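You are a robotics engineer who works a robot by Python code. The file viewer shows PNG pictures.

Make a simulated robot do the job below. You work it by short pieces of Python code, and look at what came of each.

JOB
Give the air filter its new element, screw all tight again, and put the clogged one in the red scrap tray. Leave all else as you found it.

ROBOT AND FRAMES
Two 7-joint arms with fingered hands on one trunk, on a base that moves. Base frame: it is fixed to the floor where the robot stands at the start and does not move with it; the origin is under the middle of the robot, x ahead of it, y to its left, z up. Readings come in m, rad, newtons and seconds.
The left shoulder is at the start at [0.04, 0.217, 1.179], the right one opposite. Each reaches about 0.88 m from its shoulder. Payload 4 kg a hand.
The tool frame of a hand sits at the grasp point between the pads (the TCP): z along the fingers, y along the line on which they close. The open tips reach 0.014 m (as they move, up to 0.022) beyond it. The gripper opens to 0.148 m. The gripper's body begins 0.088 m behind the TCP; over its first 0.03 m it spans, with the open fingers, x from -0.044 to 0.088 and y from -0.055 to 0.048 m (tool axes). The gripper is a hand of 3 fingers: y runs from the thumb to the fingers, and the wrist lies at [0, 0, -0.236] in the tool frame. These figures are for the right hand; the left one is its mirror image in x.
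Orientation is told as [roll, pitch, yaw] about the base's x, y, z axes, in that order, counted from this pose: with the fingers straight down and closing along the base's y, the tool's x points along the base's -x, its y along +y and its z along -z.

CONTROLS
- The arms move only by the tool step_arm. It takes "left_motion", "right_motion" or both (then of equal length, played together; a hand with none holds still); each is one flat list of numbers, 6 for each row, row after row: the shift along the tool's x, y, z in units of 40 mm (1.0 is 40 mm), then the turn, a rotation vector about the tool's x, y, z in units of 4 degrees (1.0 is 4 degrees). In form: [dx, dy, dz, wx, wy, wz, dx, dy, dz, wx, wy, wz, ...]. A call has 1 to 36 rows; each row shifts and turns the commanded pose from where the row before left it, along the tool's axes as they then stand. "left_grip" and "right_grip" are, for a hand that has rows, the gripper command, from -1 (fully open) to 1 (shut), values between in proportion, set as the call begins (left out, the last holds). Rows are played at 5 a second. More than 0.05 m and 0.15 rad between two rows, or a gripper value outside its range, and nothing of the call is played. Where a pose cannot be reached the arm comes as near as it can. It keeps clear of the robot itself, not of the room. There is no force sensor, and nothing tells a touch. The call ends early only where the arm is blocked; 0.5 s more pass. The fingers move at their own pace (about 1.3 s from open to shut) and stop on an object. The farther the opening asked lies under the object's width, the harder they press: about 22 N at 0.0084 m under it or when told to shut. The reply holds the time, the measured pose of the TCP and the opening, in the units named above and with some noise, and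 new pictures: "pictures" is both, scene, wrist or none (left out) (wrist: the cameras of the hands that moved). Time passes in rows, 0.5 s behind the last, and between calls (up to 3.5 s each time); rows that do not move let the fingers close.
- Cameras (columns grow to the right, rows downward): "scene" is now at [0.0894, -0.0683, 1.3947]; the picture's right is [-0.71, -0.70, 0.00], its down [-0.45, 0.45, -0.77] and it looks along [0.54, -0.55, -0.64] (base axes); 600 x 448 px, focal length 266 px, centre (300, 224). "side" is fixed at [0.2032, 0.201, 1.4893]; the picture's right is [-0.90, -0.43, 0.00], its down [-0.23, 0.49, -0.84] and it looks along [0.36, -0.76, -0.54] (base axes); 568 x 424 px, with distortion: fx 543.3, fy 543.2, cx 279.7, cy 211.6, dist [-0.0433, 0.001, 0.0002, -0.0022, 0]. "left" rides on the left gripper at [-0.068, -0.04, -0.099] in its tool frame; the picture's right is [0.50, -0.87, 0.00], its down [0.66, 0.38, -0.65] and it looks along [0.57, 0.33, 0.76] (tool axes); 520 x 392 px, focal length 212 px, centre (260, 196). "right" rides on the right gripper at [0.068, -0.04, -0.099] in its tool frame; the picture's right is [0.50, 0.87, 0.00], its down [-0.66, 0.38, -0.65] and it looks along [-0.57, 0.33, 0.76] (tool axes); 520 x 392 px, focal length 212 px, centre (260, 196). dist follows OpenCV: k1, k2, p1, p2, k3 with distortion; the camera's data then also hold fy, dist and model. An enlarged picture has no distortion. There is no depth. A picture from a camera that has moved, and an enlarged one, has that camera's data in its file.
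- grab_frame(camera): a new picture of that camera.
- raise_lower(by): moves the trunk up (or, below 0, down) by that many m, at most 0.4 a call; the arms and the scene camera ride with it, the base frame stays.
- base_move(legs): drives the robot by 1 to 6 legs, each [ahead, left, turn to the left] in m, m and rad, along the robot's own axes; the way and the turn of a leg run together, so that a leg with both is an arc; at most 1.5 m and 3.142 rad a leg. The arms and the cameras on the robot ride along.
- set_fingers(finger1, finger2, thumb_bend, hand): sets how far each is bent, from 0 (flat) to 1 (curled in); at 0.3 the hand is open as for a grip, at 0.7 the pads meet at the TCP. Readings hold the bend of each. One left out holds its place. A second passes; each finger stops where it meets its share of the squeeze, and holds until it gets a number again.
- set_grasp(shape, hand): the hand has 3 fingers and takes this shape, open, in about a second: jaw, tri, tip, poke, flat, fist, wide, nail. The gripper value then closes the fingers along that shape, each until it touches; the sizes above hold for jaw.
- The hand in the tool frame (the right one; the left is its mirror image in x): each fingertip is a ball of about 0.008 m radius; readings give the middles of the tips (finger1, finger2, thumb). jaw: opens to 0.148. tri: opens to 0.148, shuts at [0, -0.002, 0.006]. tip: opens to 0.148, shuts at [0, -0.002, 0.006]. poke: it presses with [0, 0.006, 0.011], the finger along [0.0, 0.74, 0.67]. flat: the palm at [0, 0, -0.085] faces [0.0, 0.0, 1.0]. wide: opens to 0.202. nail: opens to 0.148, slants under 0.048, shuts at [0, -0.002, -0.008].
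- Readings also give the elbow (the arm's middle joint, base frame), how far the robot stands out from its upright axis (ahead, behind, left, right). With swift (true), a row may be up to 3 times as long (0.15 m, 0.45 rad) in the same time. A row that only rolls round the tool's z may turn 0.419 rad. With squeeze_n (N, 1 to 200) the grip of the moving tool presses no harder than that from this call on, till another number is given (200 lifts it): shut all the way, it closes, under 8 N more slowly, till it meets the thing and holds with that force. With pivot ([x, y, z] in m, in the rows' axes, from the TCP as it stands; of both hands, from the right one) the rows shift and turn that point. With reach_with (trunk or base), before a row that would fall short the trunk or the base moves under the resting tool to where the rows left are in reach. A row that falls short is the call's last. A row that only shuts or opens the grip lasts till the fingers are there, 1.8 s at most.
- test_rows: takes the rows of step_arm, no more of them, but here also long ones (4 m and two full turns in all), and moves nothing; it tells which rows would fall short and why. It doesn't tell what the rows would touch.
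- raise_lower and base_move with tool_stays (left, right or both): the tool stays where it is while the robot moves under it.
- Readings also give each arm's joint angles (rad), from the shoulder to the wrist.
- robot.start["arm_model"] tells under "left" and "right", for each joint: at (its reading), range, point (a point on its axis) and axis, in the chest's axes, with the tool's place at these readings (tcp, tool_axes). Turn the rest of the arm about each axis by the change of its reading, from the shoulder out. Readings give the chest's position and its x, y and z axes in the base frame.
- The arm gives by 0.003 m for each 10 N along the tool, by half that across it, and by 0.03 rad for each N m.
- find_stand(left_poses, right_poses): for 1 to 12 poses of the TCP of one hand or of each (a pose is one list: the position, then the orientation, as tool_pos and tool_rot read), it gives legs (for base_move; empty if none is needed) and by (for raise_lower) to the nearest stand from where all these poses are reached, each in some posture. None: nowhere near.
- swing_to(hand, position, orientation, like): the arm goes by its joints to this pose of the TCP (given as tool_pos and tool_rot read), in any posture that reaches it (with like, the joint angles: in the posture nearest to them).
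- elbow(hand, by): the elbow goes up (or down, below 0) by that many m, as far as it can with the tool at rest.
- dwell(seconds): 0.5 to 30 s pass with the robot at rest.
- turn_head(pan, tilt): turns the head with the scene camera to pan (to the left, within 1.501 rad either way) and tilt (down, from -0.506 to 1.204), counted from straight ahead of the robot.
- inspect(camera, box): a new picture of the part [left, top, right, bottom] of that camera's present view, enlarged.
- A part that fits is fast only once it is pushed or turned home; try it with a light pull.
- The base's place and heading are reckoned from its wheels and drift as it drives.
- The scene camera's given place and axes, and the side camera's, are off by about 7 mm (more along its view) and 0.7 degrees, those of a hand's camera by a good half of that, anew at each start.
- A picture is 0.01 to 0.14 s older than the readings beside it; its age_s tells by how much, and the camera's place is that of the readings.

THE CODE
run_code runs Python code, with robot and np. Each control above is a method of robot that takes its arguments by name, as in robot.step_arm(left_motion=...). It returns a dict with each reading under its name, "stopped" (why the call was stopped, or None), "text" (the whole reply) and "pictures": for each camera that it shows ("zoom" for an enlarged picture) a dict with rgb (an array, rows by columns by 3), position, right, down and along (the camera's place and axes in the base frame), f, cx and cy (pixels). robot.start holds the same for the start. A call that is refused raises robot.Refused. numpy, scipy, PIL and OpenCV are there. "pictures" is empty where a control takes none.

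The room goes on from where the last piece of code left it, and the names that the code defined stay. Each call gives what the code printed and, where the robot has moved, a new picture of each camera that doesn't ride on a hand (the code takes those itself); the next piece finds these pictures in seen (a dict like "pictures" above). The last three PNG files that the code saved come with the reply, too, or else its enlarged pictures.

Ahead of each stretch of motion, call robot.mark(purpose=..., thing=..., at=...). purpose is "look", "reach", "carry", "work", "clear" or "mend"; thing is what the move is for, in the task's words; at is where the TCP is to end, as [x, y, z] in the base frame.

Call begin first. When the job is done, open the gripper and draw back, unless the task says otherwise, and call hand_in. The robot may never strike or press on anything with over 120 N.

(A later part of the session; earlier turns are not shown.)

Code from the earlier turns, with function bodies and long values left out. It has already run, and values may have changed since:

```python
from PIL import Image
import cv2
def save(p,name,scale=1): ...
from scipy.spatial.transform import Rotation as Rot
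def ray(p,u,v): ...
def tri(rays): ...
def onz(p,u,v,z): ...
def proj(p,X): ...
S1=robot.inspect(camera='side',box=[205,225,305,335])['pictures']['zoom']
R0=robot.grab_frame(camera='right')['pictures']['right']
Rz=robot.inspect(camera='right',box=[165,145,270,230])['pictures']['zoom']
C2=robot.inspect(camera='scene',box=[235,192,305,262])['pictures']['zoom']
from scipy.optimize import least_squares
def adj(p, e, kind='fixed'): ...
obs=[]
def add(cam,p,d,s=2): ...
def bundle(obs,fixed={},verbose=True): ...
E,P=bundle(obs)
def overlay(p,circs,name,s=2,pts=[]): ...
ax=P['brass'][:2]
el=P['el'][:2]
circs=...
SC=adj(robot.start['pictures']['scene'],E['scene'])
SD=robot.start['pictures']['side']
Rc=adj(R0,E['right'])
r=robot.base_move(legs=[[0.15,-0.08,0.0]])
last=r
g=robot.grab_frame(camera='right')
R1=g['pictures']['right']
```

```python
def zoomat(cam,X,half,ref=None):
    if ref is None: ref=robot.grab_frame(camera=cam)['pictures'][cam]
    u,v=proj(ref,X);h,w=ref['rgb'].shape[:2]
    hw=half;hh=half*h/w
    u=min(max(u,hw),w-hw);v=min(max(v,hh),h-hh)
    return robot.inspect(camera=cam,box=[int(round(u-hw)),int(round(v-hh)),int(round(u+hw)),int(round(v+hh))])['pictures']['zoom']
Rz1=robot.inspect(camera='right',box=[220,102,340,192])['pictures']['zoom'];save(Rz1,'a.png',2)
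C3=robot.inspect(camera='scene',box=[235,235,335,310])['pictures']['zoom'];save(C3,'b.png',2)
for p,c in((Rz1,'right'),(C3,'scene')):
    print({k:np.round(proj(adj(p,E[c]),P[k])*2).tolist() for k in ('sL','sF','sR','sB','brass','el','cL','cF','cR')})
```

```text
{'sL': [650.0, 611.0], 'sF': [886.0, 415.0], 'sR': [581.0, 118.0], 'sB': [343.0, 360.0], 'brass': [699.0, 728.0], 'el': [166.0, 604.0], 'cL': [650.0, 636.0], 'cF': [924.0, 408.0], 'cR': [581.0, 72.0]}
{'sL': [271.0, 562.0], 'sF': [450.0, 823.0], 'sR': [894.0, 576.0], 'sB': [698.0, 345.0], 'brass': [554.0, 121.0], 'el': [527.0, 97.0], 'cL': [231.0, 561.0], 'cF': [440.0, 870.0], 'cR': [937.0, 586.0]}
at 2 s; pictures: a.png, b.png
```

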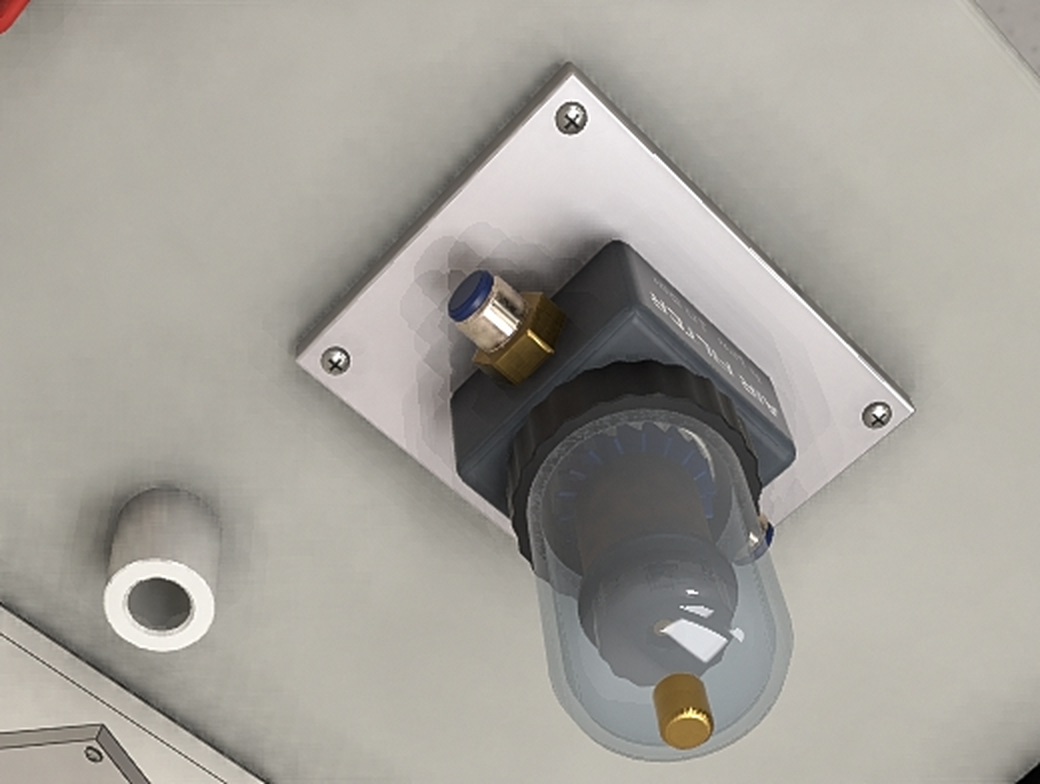

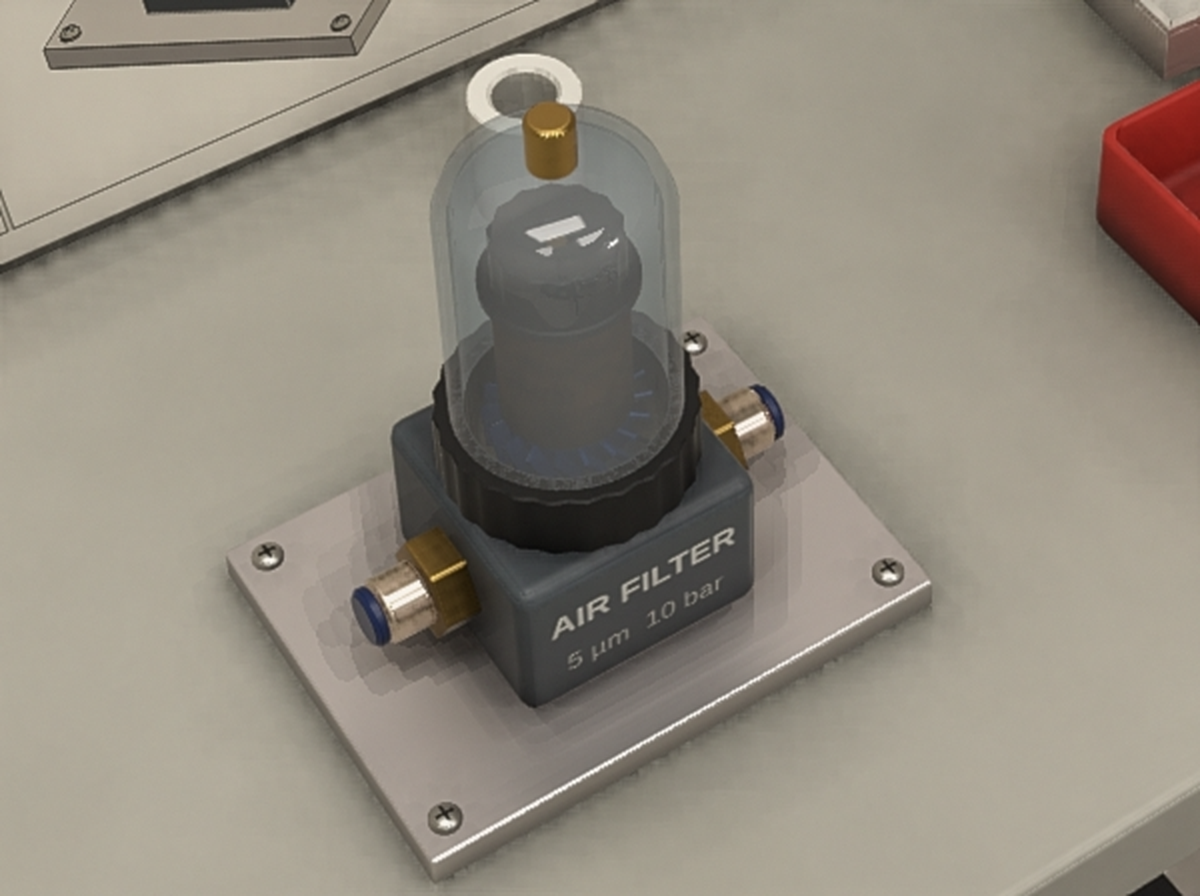

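```python
n_old=len(obs)
old_ids={id(o[1]) for o in obs}
add('right',Rz1,dict(sR=(571,118),sF=(877,415),sB=(335,361),brass=(686,727),el=(159,604),cR=(572,71),cF=(914,409)))
add('scene',C3,dict(sL=(267,556),sF=(445,818),sR=(888,571),sB=(693,342),brass=(549,118),el=(524,91),cL=(227,555),cF=(434,864),cR=(931,581)))
def bundle2(obs,verbose=True):
    cams=sorted({o[0] for o in obs});pts=sorted({o[2] for o in obs})
    pics=[];[pics.append(id(o[1])) for o in obs if id(o[1]) not in pics and o[0]!='side']
    nc,npi=len(cams),len(pics)
    x0=np.concatenate([np.zeros(6*nc+6*npi+3)]+[tri([ray(o[1],o[3],o[4]) for o in obs if o[2]==k])[0] for k in pts])
    b=6*nc+6*npi+3
    def un(x): return {c:x[6*i:6*i+6] for i,c in enumerate(cams)},{p:x[6*nc+6*i:][:6] for i,p in enumerate(pics)},x[b-3:b],{k:x[b+3*i:][:3] for i,k in enumerate(pts)}
    def cam(c,p,E,N,D):
        q=adj(p,E[c]+N.get(id(p),0))
        if id(p) in old_ids or c=='side':
            Rm=Rot.from_rotvec([0,0,D[2]]).as_matrix()
            q['position']=Rm@q['position']+[D[0],D[1],0]
            for k in('right','down','along'): q[k]=Rm@q[k]
        return q
    def res(x):
        E,N,D,P=un(x);r=[];cache={}
        for c,p,k,u,v in obs:
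            if id(p) not in cache: cache[id(p)]=cam(c,p,E,N,D)
            q=cache[id(p)];dist=np.linalg.norm(P[k]-q['position'])
            r+=list((proj(q,P[k])-[u,v])/p['f']*dist/0.0003)
        for c in cams:
            s=0.55 if c in('left','right') else 1
            r+=list(E[c]/(s*np.array([.004,.004,.006,.007,.007,.007])))
        for p in pics: r+=list(N[p]/np.array([.0005]*3+[.0015]*3))
        r+=list(D/[.003,.003,.004])
        for k in ('sF','sR','sB'): r.append((P[k][2]-P['sL'][2])/0.0002)
        r+=list((P['brass'][:2]-(P['sL']+P['sR']+P['sF']+P['sB'])[:2]/4)/0.0003)
        return np.array(r)
    s=least_squares(res,x0);E,N,D,P=un(s.x)
    if verbose:
        print('cost',s.cost,'D',D)
        for k in P: print(k,P[k])
        for c in E: print(c,E[c])
        C=np.linalg.inv(s.jac.T@s.jac);i=b+3*pts.index('brass');print('sd brass',np.sqrt(np.diag(C))[i:i+3])
    return E,P,(lambda c,p:cam(c,p,E,N,D))
E,P,CAM=bundle2(obs)
ax=P['brass'][:2];el=P['el'][:2]

R_DOWN=np.diag([-1.,1,-1])
def Rtool(rpy): return Rot.from_euler('xyz',rpy).as_matrix()@R_DOWN
# commanded pose: position and (unwrapped) yaw, tool kept vertical
cmd=dict(p=np.array(last['right_tool_pos']),R=Rtool(last['right_tool_rot']),yaw=last['right_tool_rot'][2])
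def rows_from(poses):
    p,R=cmd['p'].copy(),cmd['R'].copy();rows=[]
    for q in poses:
        R2=Rtool([0,0,q[3]])
        rows+=list(R.T@(np.array(q[:3])-p)/0.04)+list(Rot.from_matrix(R.T@R2).as_rotvec()/np.radians(4))
        p,R=np.array(q[:3]),R2
    return [float(x) for x in rows],p,R
def here(): return np.array([*cmd['p'],cmd['yaw']])
def line(a,b,n,ease=False):
    t=np.arange(1,n+1)/n
    if ease: t=0.5*t+0.5*(3*t*t-2*t**3)
    return [np.array(a)+(np.array(b)-np.array(a))*x for x in t]
def test(poses): print(robot.test_rows(right_motion=rows_from(poses)[0])['text'])
log=[]
def show(r):
    global last
    last=r;log.append((here(),r))
    d=np.array(r['right_tool_pos'])-cmd['p'];dy=(r['right_tool_rot'][2]-cmd['yaw']+np.pi)%(2*np.pi)-np.pi
    print('t',r['t'],'stop',r['stopped'],'pos',r['right_tool_pos'],'rot',r['right_tool_rot'],'err mm',np.round(d*1000,1),'dyaw',round(dy,3),'w',r['right_grip_width'],'\n   q',r['right_joint angles'],'tips',r['right_fingertips'],'chest z',r['chest position'][2])
def play(poses,**kw):
    rows,p,R=rows_from(poses)
    r=robot.step_arm(right_motion=rows,**kw)
    cmd.update(p=p,R=R,yaw=poses[-1][3]);show(r)
    if r['stopped']: print(r['text'])
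    return r
def gval(w): return float(np.clip(1-2*w/0.148,-1,1))
# forward kinematics
AM=robot.start['arm_model']['right']
def fk(q):
    T=np.eye(4)
    for qi,a0,pt,axs in zip(q,AM['at'],AM['point'],AM['axis']):
        Rm=Rot.from_rotvec(np.array(axs)/np.linalg.norm(axs)*(qi-a0)).as_matrix();M=np.eye(4);M[:3,:3]=Rm;M[:3,3]=pt-Rm@pt;T=T@M
    return T[:3,:3]@AM['tcp']+T[:3,3],T[:3,:3]@np.array(AM['tool_axes']).T
def ik(p,yaw,q0):
    cp=np.array(last['chest position']);q=np.array(q0,float)
    def res(q):
        x,R=fk(q);return np.r_[(x+cp-p)*10,Rot.from_matrix(R@Rtool([0,0,yaw]).T).as_rotvec()*3,(q-q0)*0.01]
    return least_squares(res,q).x
q0=np.array(last['right_joint angles'])
for p in ([*ax,1.03],[*ax,0.94],[*el,0.87],[0.487,-0.62,0.88]): print(p,ik(np.array(p),0,q0))
```

```text
cost 21.86782628171355 D [ 0.0012 -0.0006 -0.0006]
brass [ 0.5509 -0.4196  0.9874]
cF [ 0.5191 -0.3523  0.8549]
cL [ 0.6057 -0.37    0.8554]
cR [ 0.4951 -0.4688  0.8552]
el [ 0.6439 -0.4906  0.881 ]
r1 [ 0.5223 -0.6866  0.8727]
r2 [ 0.4364 -0.667   0.8769]
r3 [ 0.4563 -0.5598  0.8767]
r4 [ 0.5413 -0.5784  0.8762]
sB [ 0.5772 -0.4796  0.8565]
sF [ 0.5245 -0.3599  0.8566]
sL [ 0.5987 -0.3753  0.8565]
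sR [ 0.5029 -0.4637  0.8565]
right [-0.0001  0.0009  0.0001  0.0019 -0.0011 -0.0035]
scene [ 0.0042  0.0003 -0.0049 -0.0096  0.0064  0.0043]
side [-0.0022  0.0023  0.0043  0.0009  0.0015 -0.0012]
sd brass [0.0025 0.0022 0.0031]
[np.float64(0.5508932780898648), np.float64(-0.4196412991562706), 1.03] [-0.6011  2.2258  0.5166  2.0521 -1.5548  1.3954  1.9279]
[np.float64(0.5508932780898648), np.float64(-0.4196412991562706), 0.94] [-0.8421  2.1936  0.5329  2.0889 -1.7188  1.215   2.1093]
[np.float64(0.643857417281651), np.float64(-0.4906315009911156), 0.87] [-1.1364  2.2838  0.555   1.5743 -1.5084  1.0819  1.7273]
[0.487, -0.62, 0.88] [-0.1311  1.5697 -0.0883  1.8359 -2.1143  1.6286  1.3542]
at 2 s; pictures: none, as the robot has not moved
```

```python
poses=line(here(),[*ax,1.02,-0.6],9,True)
test(poses+line(poses[-1],[*ax,0.94,-0.6],3)+line([*ax,0.94,-0.6],[*ax,0.94,4.6],13))
robot.mark(purpose='reach',thing='air filter bowl',at=[*map(float,ax),0.94])
r=play(poses,right_grip=gval(0.085))
R2=robot.grab_frame(camera='right')['pictures']['right'];save(R2,'a.png',2)
Rz2=zoomat('right',[*ax,0.91],95,R2);save(Rz2,'b.png',2)
print({k:np.round(proj(CAM('right',Rz2),P[k])*2).tolist() for k in ('sL','sF','sR','sB','brass','el','cL','cF','cR')})
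```

```text
every row is in reach
right fingertips at the last pose, as now bent (base frame): [[0.599, -0.354, 0.936], [0.583, -0.495, 0.936], [0.469, -0.411, 0.936]]
t 5.4 stop None pos [0.5503, -0.4196, 1.0216] rot [0.006, 0.003, -0.601] err mm [-0.6  0.   1.6] dyaw -0.001 w 0.0854 
   q [-0.625, 2.183, 0.569, 2.082, -1.611, 1.433, 2.557] tips [[0.0431, 0.0249, 0.0061], [-0.0437, 0.0248, 0.0065], [-0.0003, -0.051, 0.0059]] chest z 1.1781
{'sL': [717.0, 490.0], 'sF': [809.0, 134.0], 'sR': [272.0, 52.0], 'sB': [273.0, 436.0], 'brass': [527.0, 607.0], 'el': [270.0, 731.0], 'cL': [737.0, 513.0], 'cF': [849.0, 98.0], 'cR': [238.0, 5.0]}
at 5 s; pictures: scene, side, a.png, b.png
```

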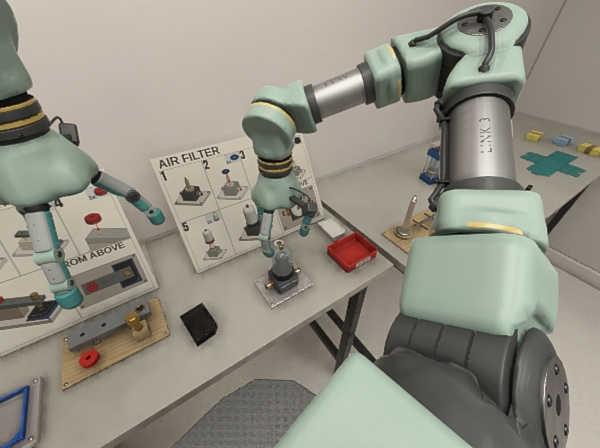

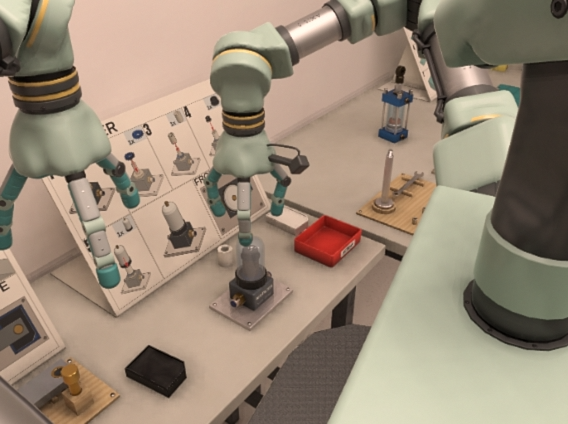

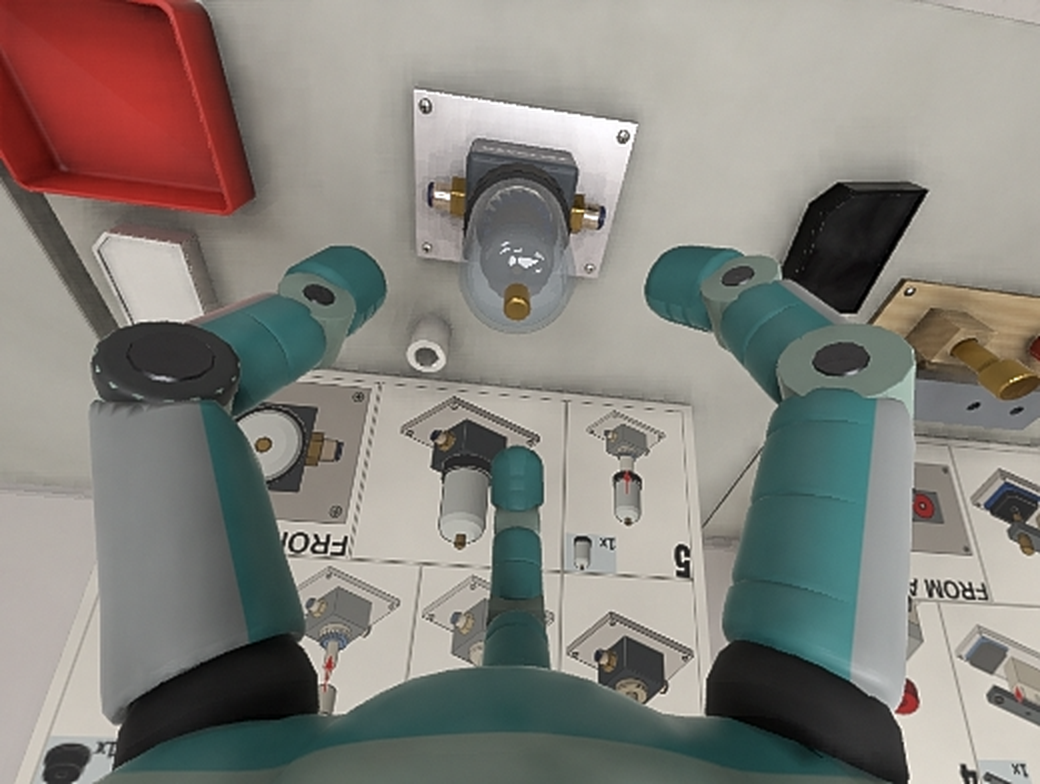

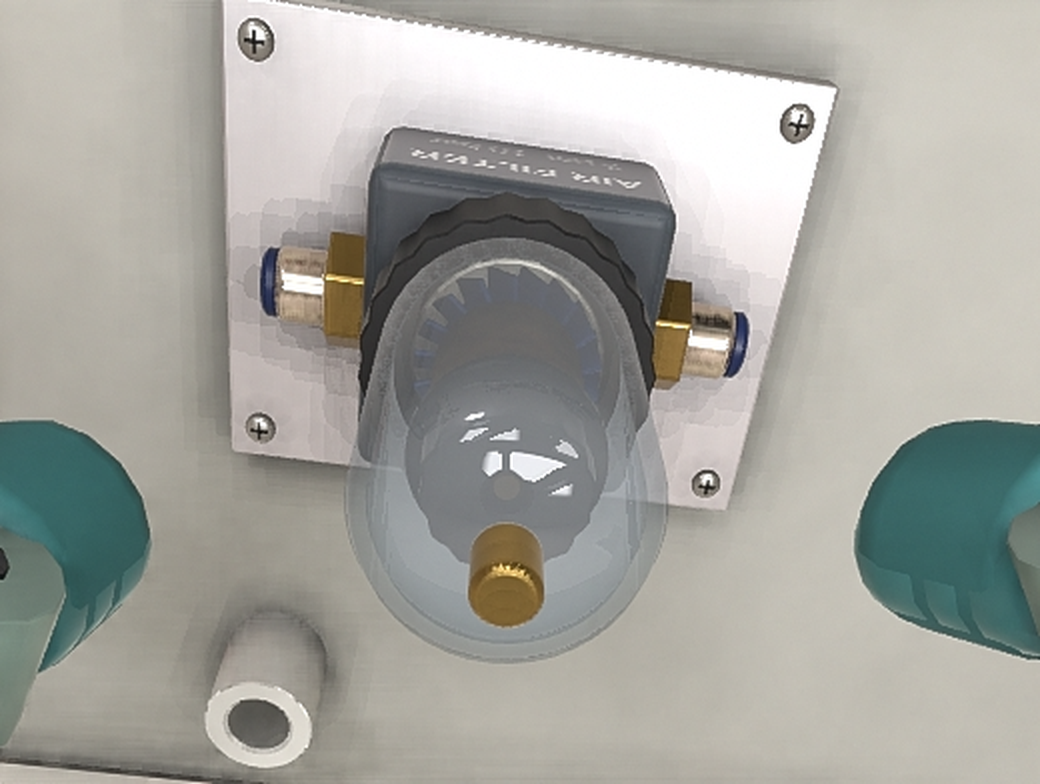

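```python
add('right',Rz2,dict(sR=(255,40),sF=(797,123),sB=(260,428),sL=(706,484),brass=(506,598),el=(258,724),cF=(837,86),cL=(726,509)))
E,P,CAM=bundle2(obs)
ax=P['brass'][:2];el=P['el'][:2]
```

```text
cost 26.16581555637339 D [ 0.0019 -0.0012 -0.0007]
brass [ 0.5475 -0.4197  0.9894]
cF [ 0.5159 -0.3527  0.8576]
cL [ 0.6024 -0.3706  0.8577]
cR [ 0.492  -0.4685  0.8579]
el [ 0.6397 -0.4903  0.8835]
r1 [ 0.5187 -0.6853  0.8751]
r2 [ 0.4333 -0.6657  0.8793]
r3 [ 0.4533 -0.5593  0.8789]
r4 [ 0.5379 -0.578   0.8784]
sB [ 0.5736 -0.4792  0.8592]
sF [ 0.5213 -0.3603  0.8592]
sL [ 0.5951 -0.3757  0.8592]
sR [ 0.4997 -0.4635  0.8591]
right [ 0.0021  0.0003 -0.0009  0.0023 -0.0011 -0.0029]
scene [ 0.0058  0.0002 -0.0044 -0.0102  0.0071  0.0049]
side [-0.0004  0.0016  0.006   0.0003  0.003  -0.0009]
sd brass [0.0013 0.0013 0.0024]
at 5 s; pictures: none, as the robot has not moved
```

```python
robot.mark(purpose='reach',thing='air filter bowl',at=[*map(float,ax),0.935])
r=play(line(here(),[*ax,0.935,-0.6],5,True))
r=play([here()],right_grip=1.0)
def centre(r):
    T=np.array(r['right_fingertips']);A=np.c_[2*T[:,:2],np.ones(3)];s=np.linalg.solve(A,(T[:,:2]**2).sum(1))
    c=np.array([s[0],s[1],T[:,2].mean()]);rad=np.sqrt(s[2]+s[0]**2+s[1]**2)
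    return np.array(r['right_tool_pos'])+Rtool(r['right_tool_rot'])@c,c,rad-0.008
print(centre(r))
R3=robot.grab_frame(camera='right')['pictures']['right'];save(R3,'a.png',2)
def sidez(name=None,box=[205,205,305,315]):
    p=robot.inspect(camera='side',box=box)['pictures']['zoom']
    if name: save(p,name,2)
    return p
Sa=sidez('b.png')
```

```text
t 6.8 stop None pos [0.5467, -0.4207, 0.9366] rot [0.006, 0.003, -0.601] err mm [-0.8 -1.   1.6] dyaw -0.001 w 0.0854 
   q [-0.822, 2.171, 0.529, 2.131, -1.747, 1.223, 2.737] tips [[0.0431, 0.0249, 0.0061], [-0.0437, 0.0248, 0.0065], [-0.0003, -0.051, 0.0059]] chest z 1.1781
t 9.0 stop None pos [0.5467, -0.421, 0.9361] rot [0.006, 0.002, -0.598] err mm [-0.8 -1.3  1.1] dyaw 0.002 w 0.0409 
   q [-0.822, 2.171, 0.527, 2.131, -1.749, 1.222, 2.737] tips [[0.0254, 0.0139, 0.0057], [-0.0246, 0.0153, 0.0055], [-0.0003, -0.0276, 0.0056]] chest z 1.1781
(array([ 0.5472, -0.4202,  0.9305]), array([0.    , 0.0009, 0.0056]), np.float64(0.020513330056848994))
at 9 s; pictures: scene, side, a.png, b.png
```

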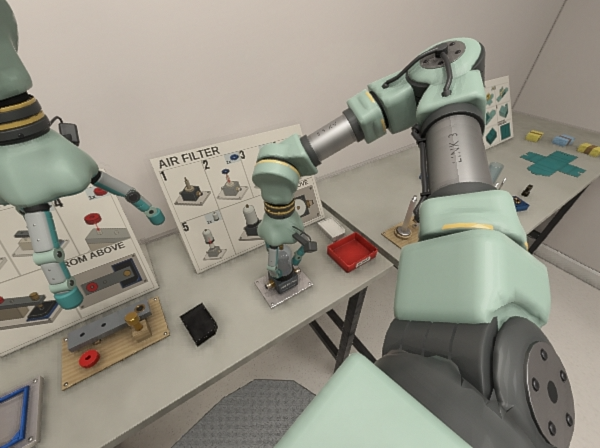

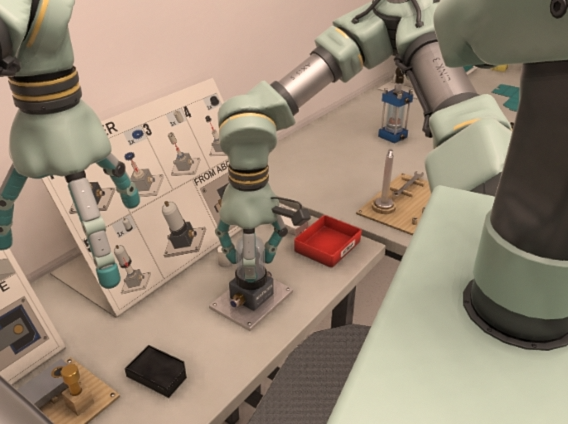

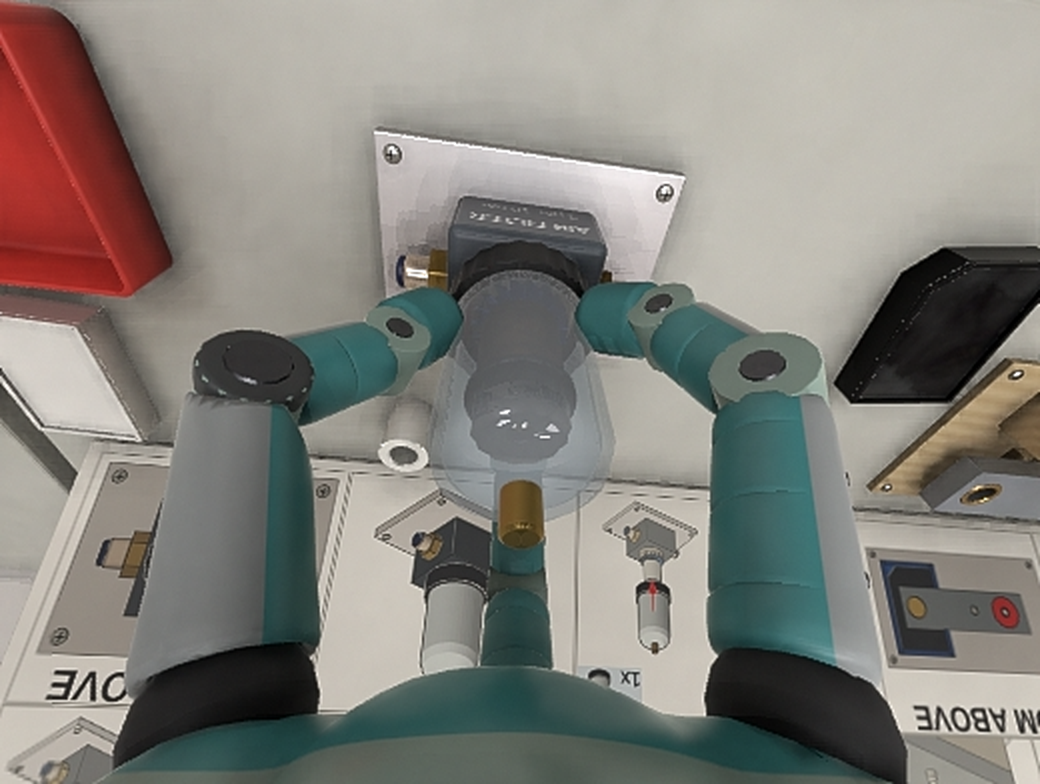

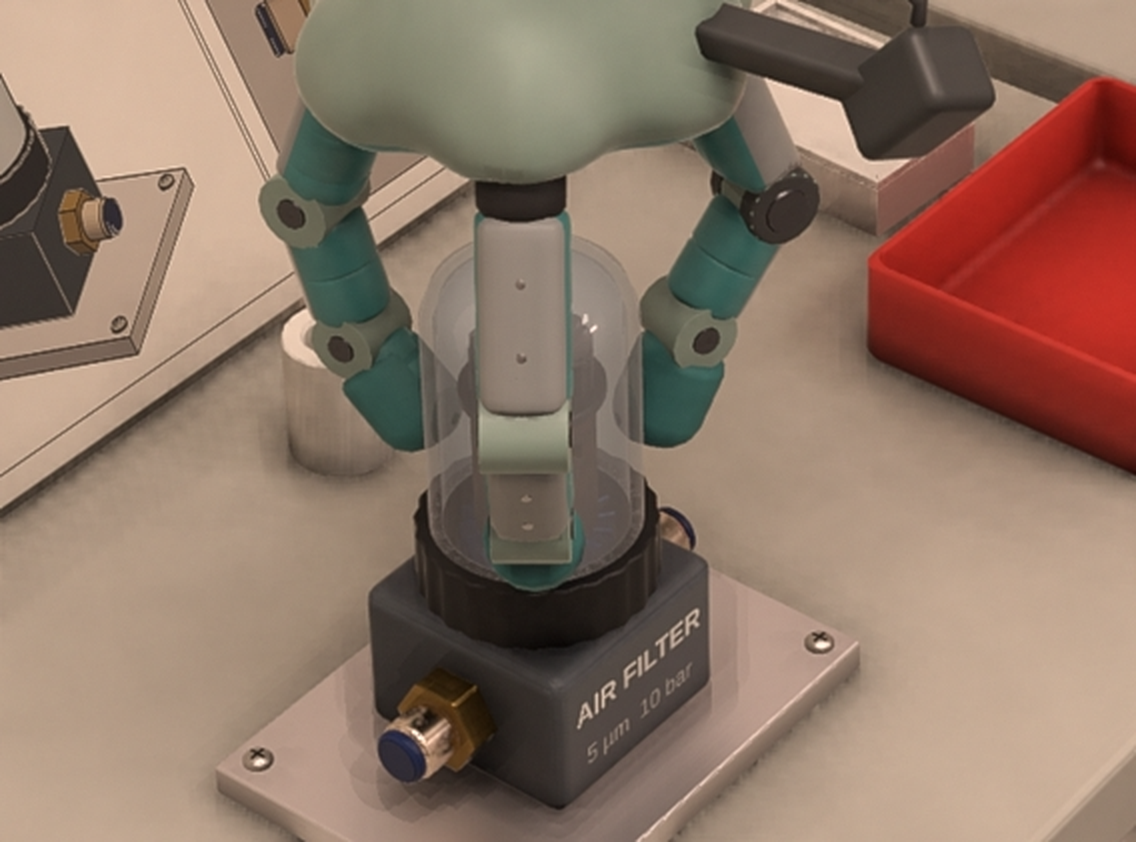

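```python
def wz(name=None,box=[200,105,320,195]):
    p=robot.inspect(camera='right',box=box)['pictures']['zoom']
    if name: save(p,name,2)
    return p
W0=wz('a.png')
robot.mark(purpose='work',thing='air filter bowl',at=[*map(float,ax),0.937])
h=here()
poses=[h+[0,0,0.0004*a/1.5,a] for a in (0.08,0.22,0.42,0.68,0.95,1.25,1.5)]
r=play(poses);print(centre(r))
W1=wz('b.png');Sb=sidez('c.png')
```

```text
t 11.6 stop None pos [0.5475, -0.4206, 0.9367] rot [0.001, -0.004, 0.9] err mm [-0.  -0.9  1.3] dyaw 0.0 w 0.0414 
   q [-0.784, 2.215, 0.461, 2.129, -1.7, 1.157, 1.25] tips [[0.0252, 0.0128, 0.0045], [-0.025, 0.0136, 0.0062], [-0.0003, -0.0276, 0.0056]] chest z 1.1781
(array([ 0.5472, -0.4202,  0.9313]), array([-0.0001,  0.0005,  0.0054]), np.float64(0.020123388264708397))
at 12 s; pictures: scene, side, a.png, b.png, c.png
```

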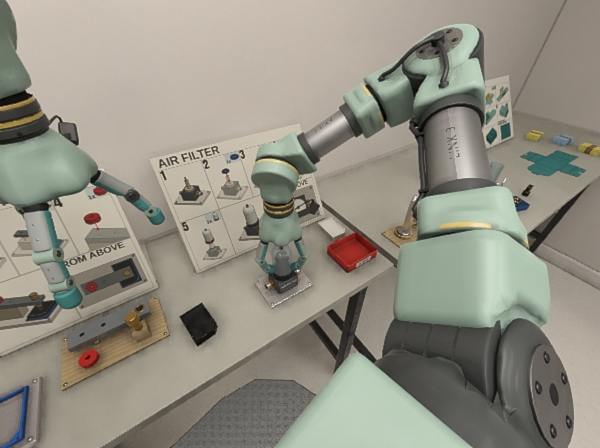

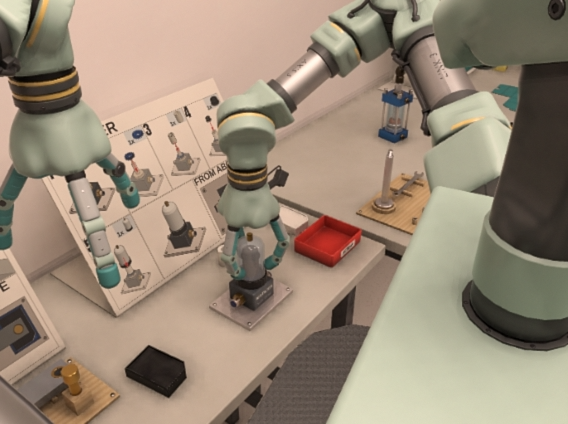

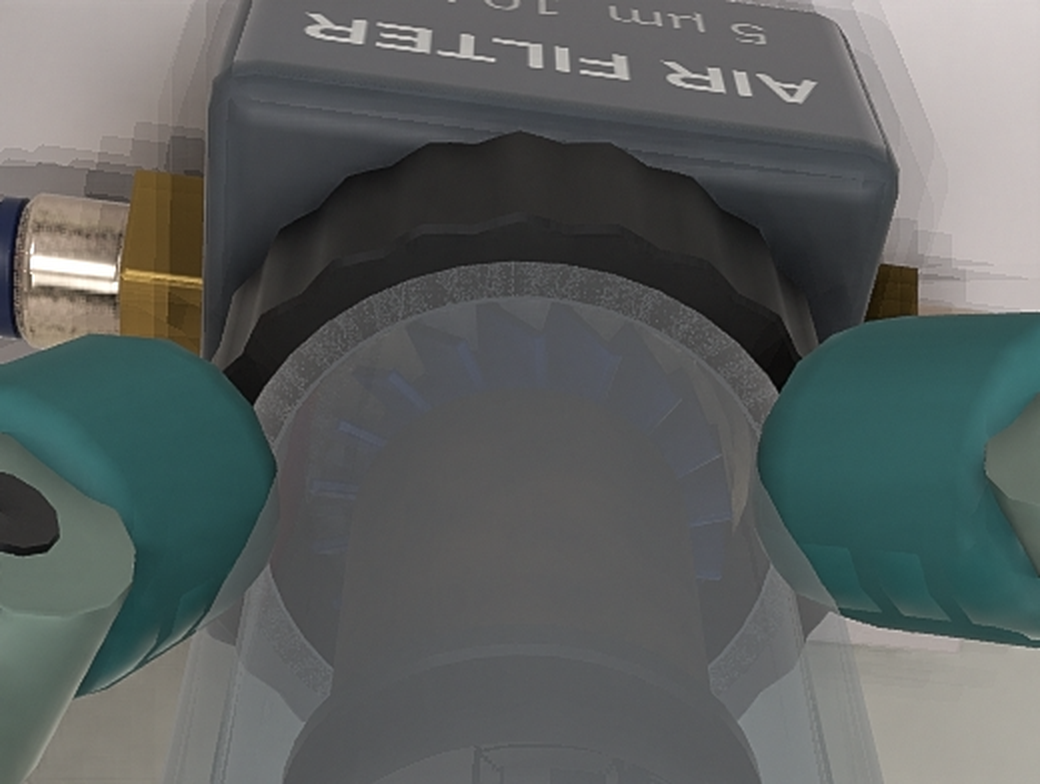

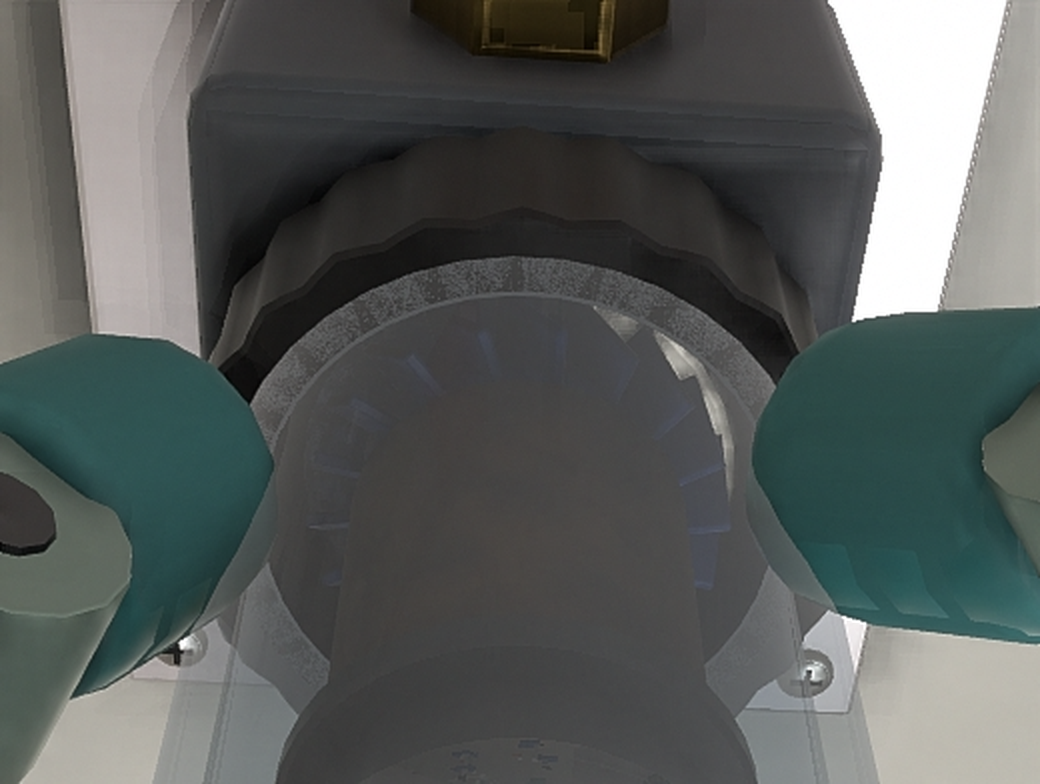

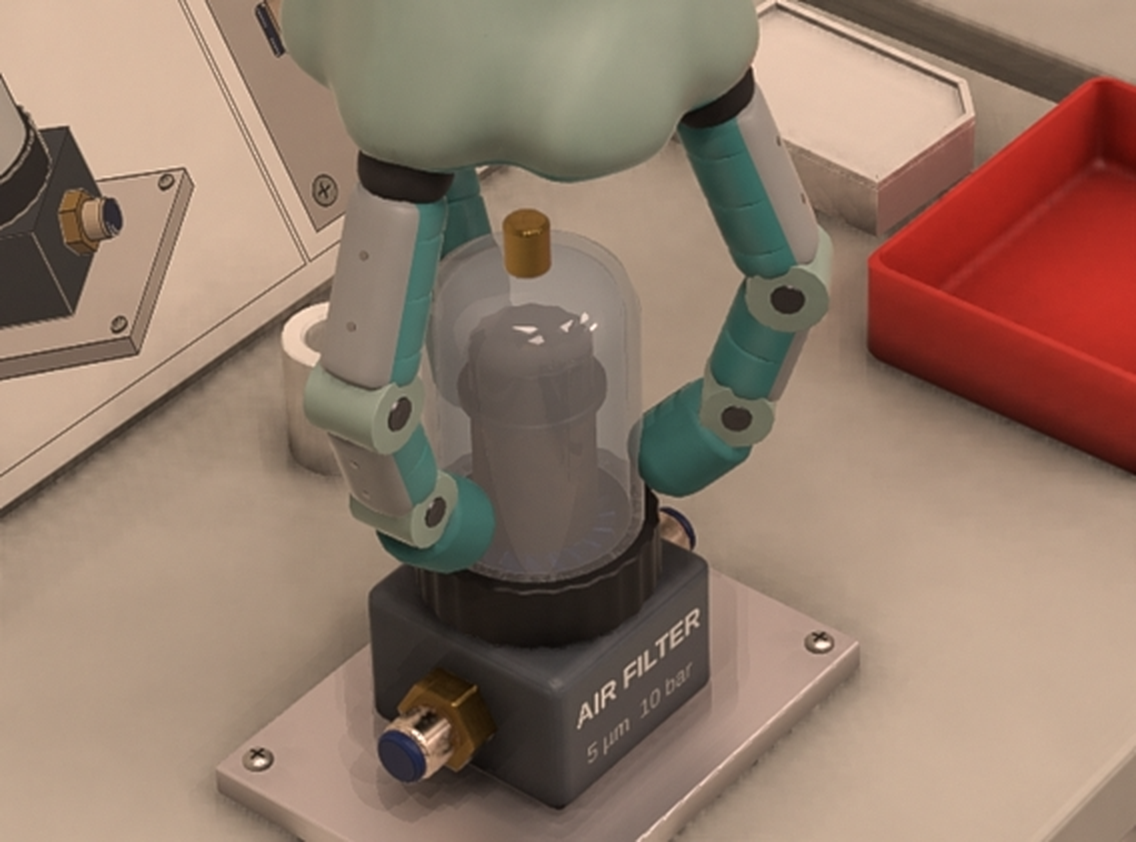

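```python
def brass_z(p,z0=0.9894):
    q=CAM('side',p);u,v=proj(q,[*ax,z0-0.003]);im=p['rgb'].astype(float)
    x0,y0=int(u-22),max(int(v-45),0);w=im[y0:int(v+30),x0:x0+44]
    m=(w[...,0]-w[...,2]>45)&(w[...,2]<0.52*w[...,0])
    ys,xs=np.nonzero(m);o,d=ray(q,xs.mean()+x0,ys.mean()+y0)
    t=(ax-o[:2])@d[:2]/(d[:2]@d[:2]);X=o+t*d
    return round(X[2],5),np.round((X[:2]-ax)*1000,2),len(xs)
print(brass_z(S1),brass_z(Sb))
h=here()
angs=[0.2,0.55,0.93,1.31,1.69,2.07,2.45,2.83,3.21,3.55,3.85,4.0]
poses=[h+[0,0,0.003*a/6.283+0.0005*min(a,1),a] for a in angs]
r=play(poses);print(centre(r))
W1=wz('b.png');Sb=sidez('c.png');print(brass_z(Sb))
```

```text
(np.float64(0.98362), array([0.21, 0.12]), 685) (np.float64(0.98407), array([0.22, 0.12]), 696)
t 14.4 stop None pos [0.5461, -0.42, 0.9384] rot [0.005, 0.0, -1.384] err mm [-1.4 -0.3  0.6] dyaw -0.001 w 0.0413 
   q [-0.726, 2.288, 0.351, 2.138, -1.623, 1.038, -2.728] tips [[0.0258, 0.0135, 0.0054], [-0.025, 0.0136, 0.0062], [-0.0003, -0.0276, 0.0056]] chest z 1.1781
(array([ 0.5469, -0.4195,  0.9327]), array([0.0004, 0.0008, 0.0057]), np.float64(0.020416644424541996))
(np.float64(0.98518), array([0.19, 0.11]), 674)
at 14 s; pictures: scene, side, b.png, c.png
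```

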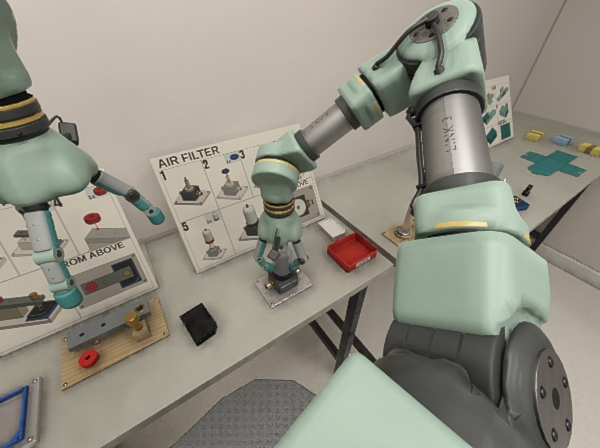

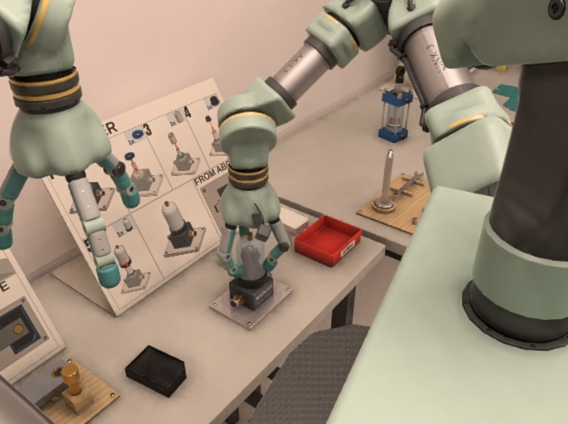

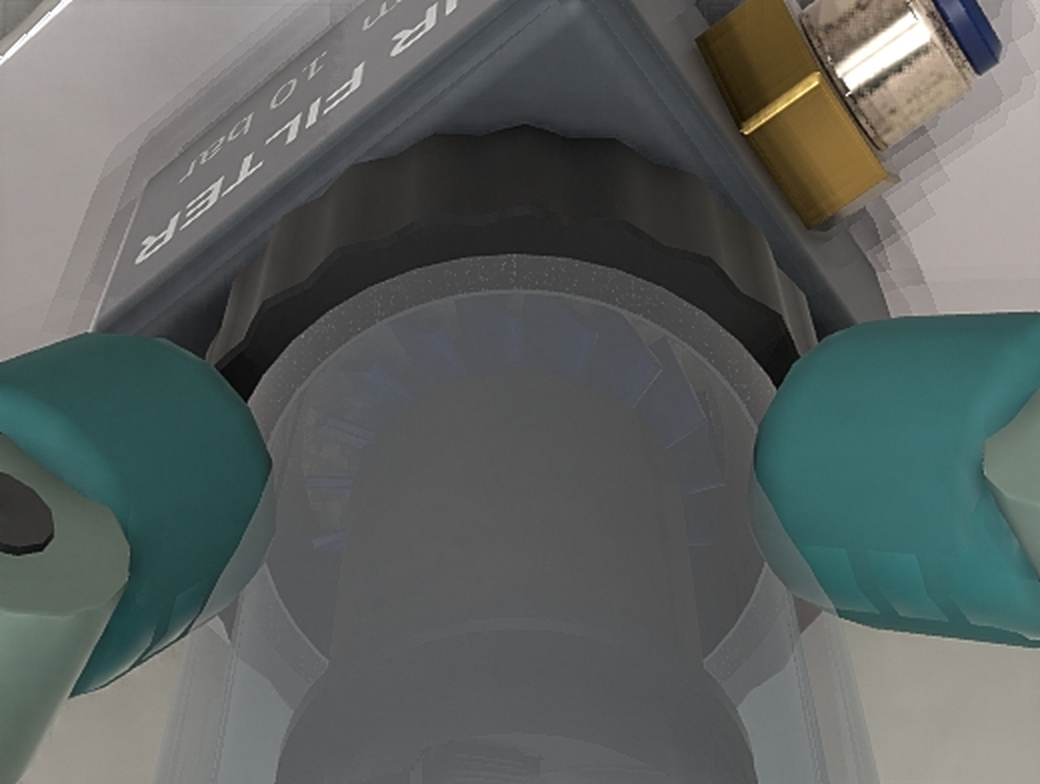

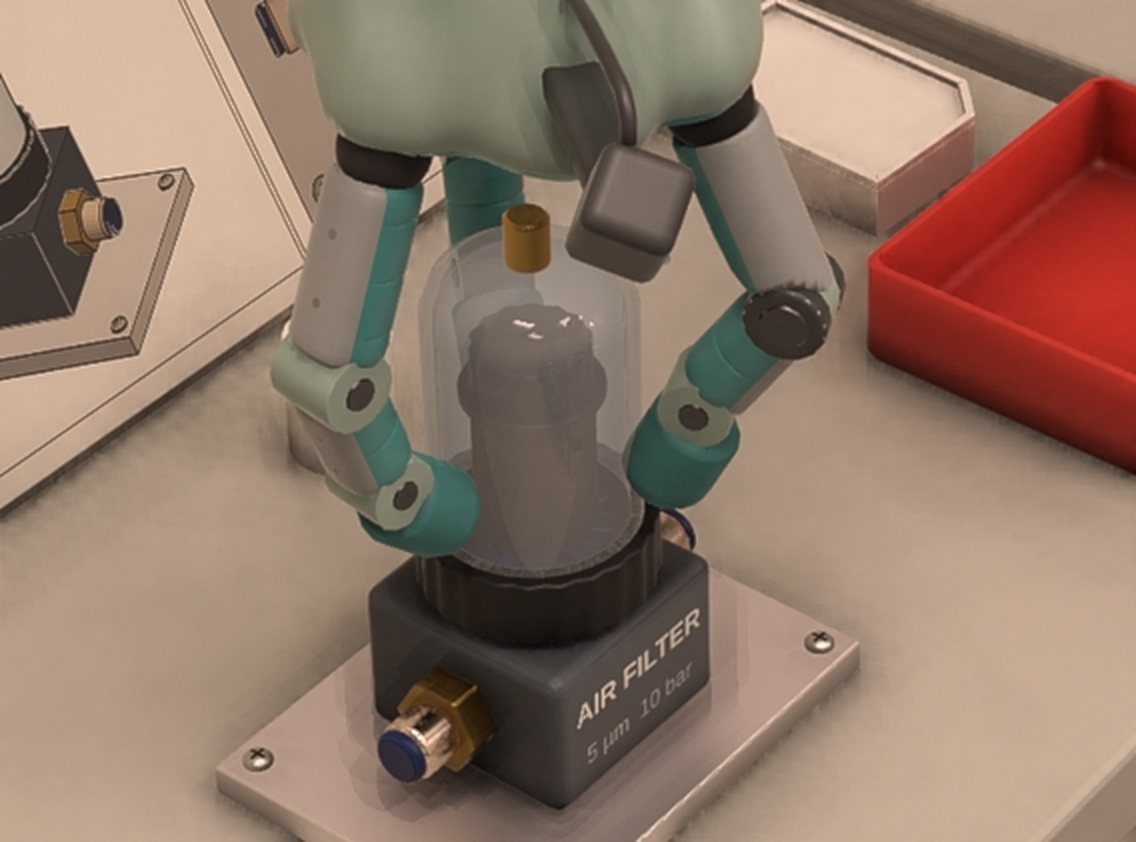

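```python
ax=np.array([0.5474,-0.4196])
def stroke(total,step=0.40):
    # eased list of angles
    s=np.sign(total);T=abs(total);n=int(np.ceil(T/step))+1
    w=np.ones(n);w[0]=w[-1]=0.5
    return list(s*T*np.cumsum(w)/w.sum())
def rewind(yaw,z,w,xy=None):
    h=here();tot=yaw-h[3];xy=h[:2] if xy is None else xy
    A=stroke(tot)
    poses=[h]+[np.array([*(h[:2]+(xy-h[:2])*a/tot),h[2]+(z-h[2])*a/tot,h[3]+a]) for a in A]
    return play(poses,right_grip=gval(w))
def turn(tot,pitch,extra=0.0,step=0.40,**kw):
    h=here()
    return play([h+[0,0,pitch*a/6.283+extra*min(abs(a)/1.0,1),a] for a in stroke(tot,step)],**kw)
robot.mark(purpose='work',thing='air filter bowl',at=[*map(float,ax),0.939])
rewind(-0.6,0.9366,0.064,ax)
print(brass_z(sidez()))
r=play([here()],right_grip=1.0);print(centre(r))
r=turn(5.5,0.002,0.001);print(centre(r))
W1=wz('b.png');Sb=sidez('c.png');print(brass_z(Sb))
```

```text
t 19.6 stop None pos [0.5453, -0.4205, 0.9379] rot [0.001, 0.005, -0.597] err mm [-2.1 -0.9  1.3] dyaw 0.003 w 0.0631 
   q [-0.817, 2.178, 0.527, 2.126, -1.737, 1.227, 2.728] tips [[0.0348, 0.0207, 0.0062], [-0.0343, 0.0199, 0.0062], [0.0001, -0.0402, 0.0063]] chest z 1.1775
code16:6: RuntimeWarning: Mean of empty slice.
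  ys,xs=np.nonzero(m);o,d=ray(q,xs.mean()+x0,ys.mean()+y0)
numpy/_core/_methods.py:144: RuntimeWarning: invalid value encountered in scalar divide
  ret = ret.dtype.type(ret / rcount)
(np.float64(nan), array([nan, nan]), 0)
t 21.0 stop None pos [0.5451, -0.4206, 0.9378] rot [0.001, 0.005, -0.597] err mm [-2.3 -1.   1.2] dyaw 0.003 w 0.0416 
   q [-0.817, 2.18, 0.527, 2.128, -1.738, 1.227, 2.731] tips [[0.0237, 0.0136, 0.0053], [-0.0239, 0.0145, 0.0053], [0.0002, -0.0281, 0.0061]] chest z 1.1775
(array([ 0.5452, -0.421 ,  0.9322]), array([-0.0004, -0.0003,  0.0056]), np.float64(0.019799612084095947))
t 24.5 stop None pos [0.5472, -0.4195, 0.939] rot [-0.002, 0.004, -1.386] err mm [-0.2  0.1 -0.4] dyaw -0.003 w 0.0408 
   q [-0.73, 2.288, 0.361, 2.128, -1.609, 1.054, -2.747] tips [[0.0237, 0.0136, 0.0053], [-0.0247, 0.0144, 0.0058], [0.0002, -0.0281, 0.0061]] chest z 1.1774
(array([ 0.5472, -0.4202,  0.9333]), array([-0.0007, -0.0001,  0.0057]), np.float64(0.020013094202966673))
(np.float64(0.98711), array([0.3 , 0.17]), 682)
at 24 s; pictures: scene, side, b.png, c.png
```

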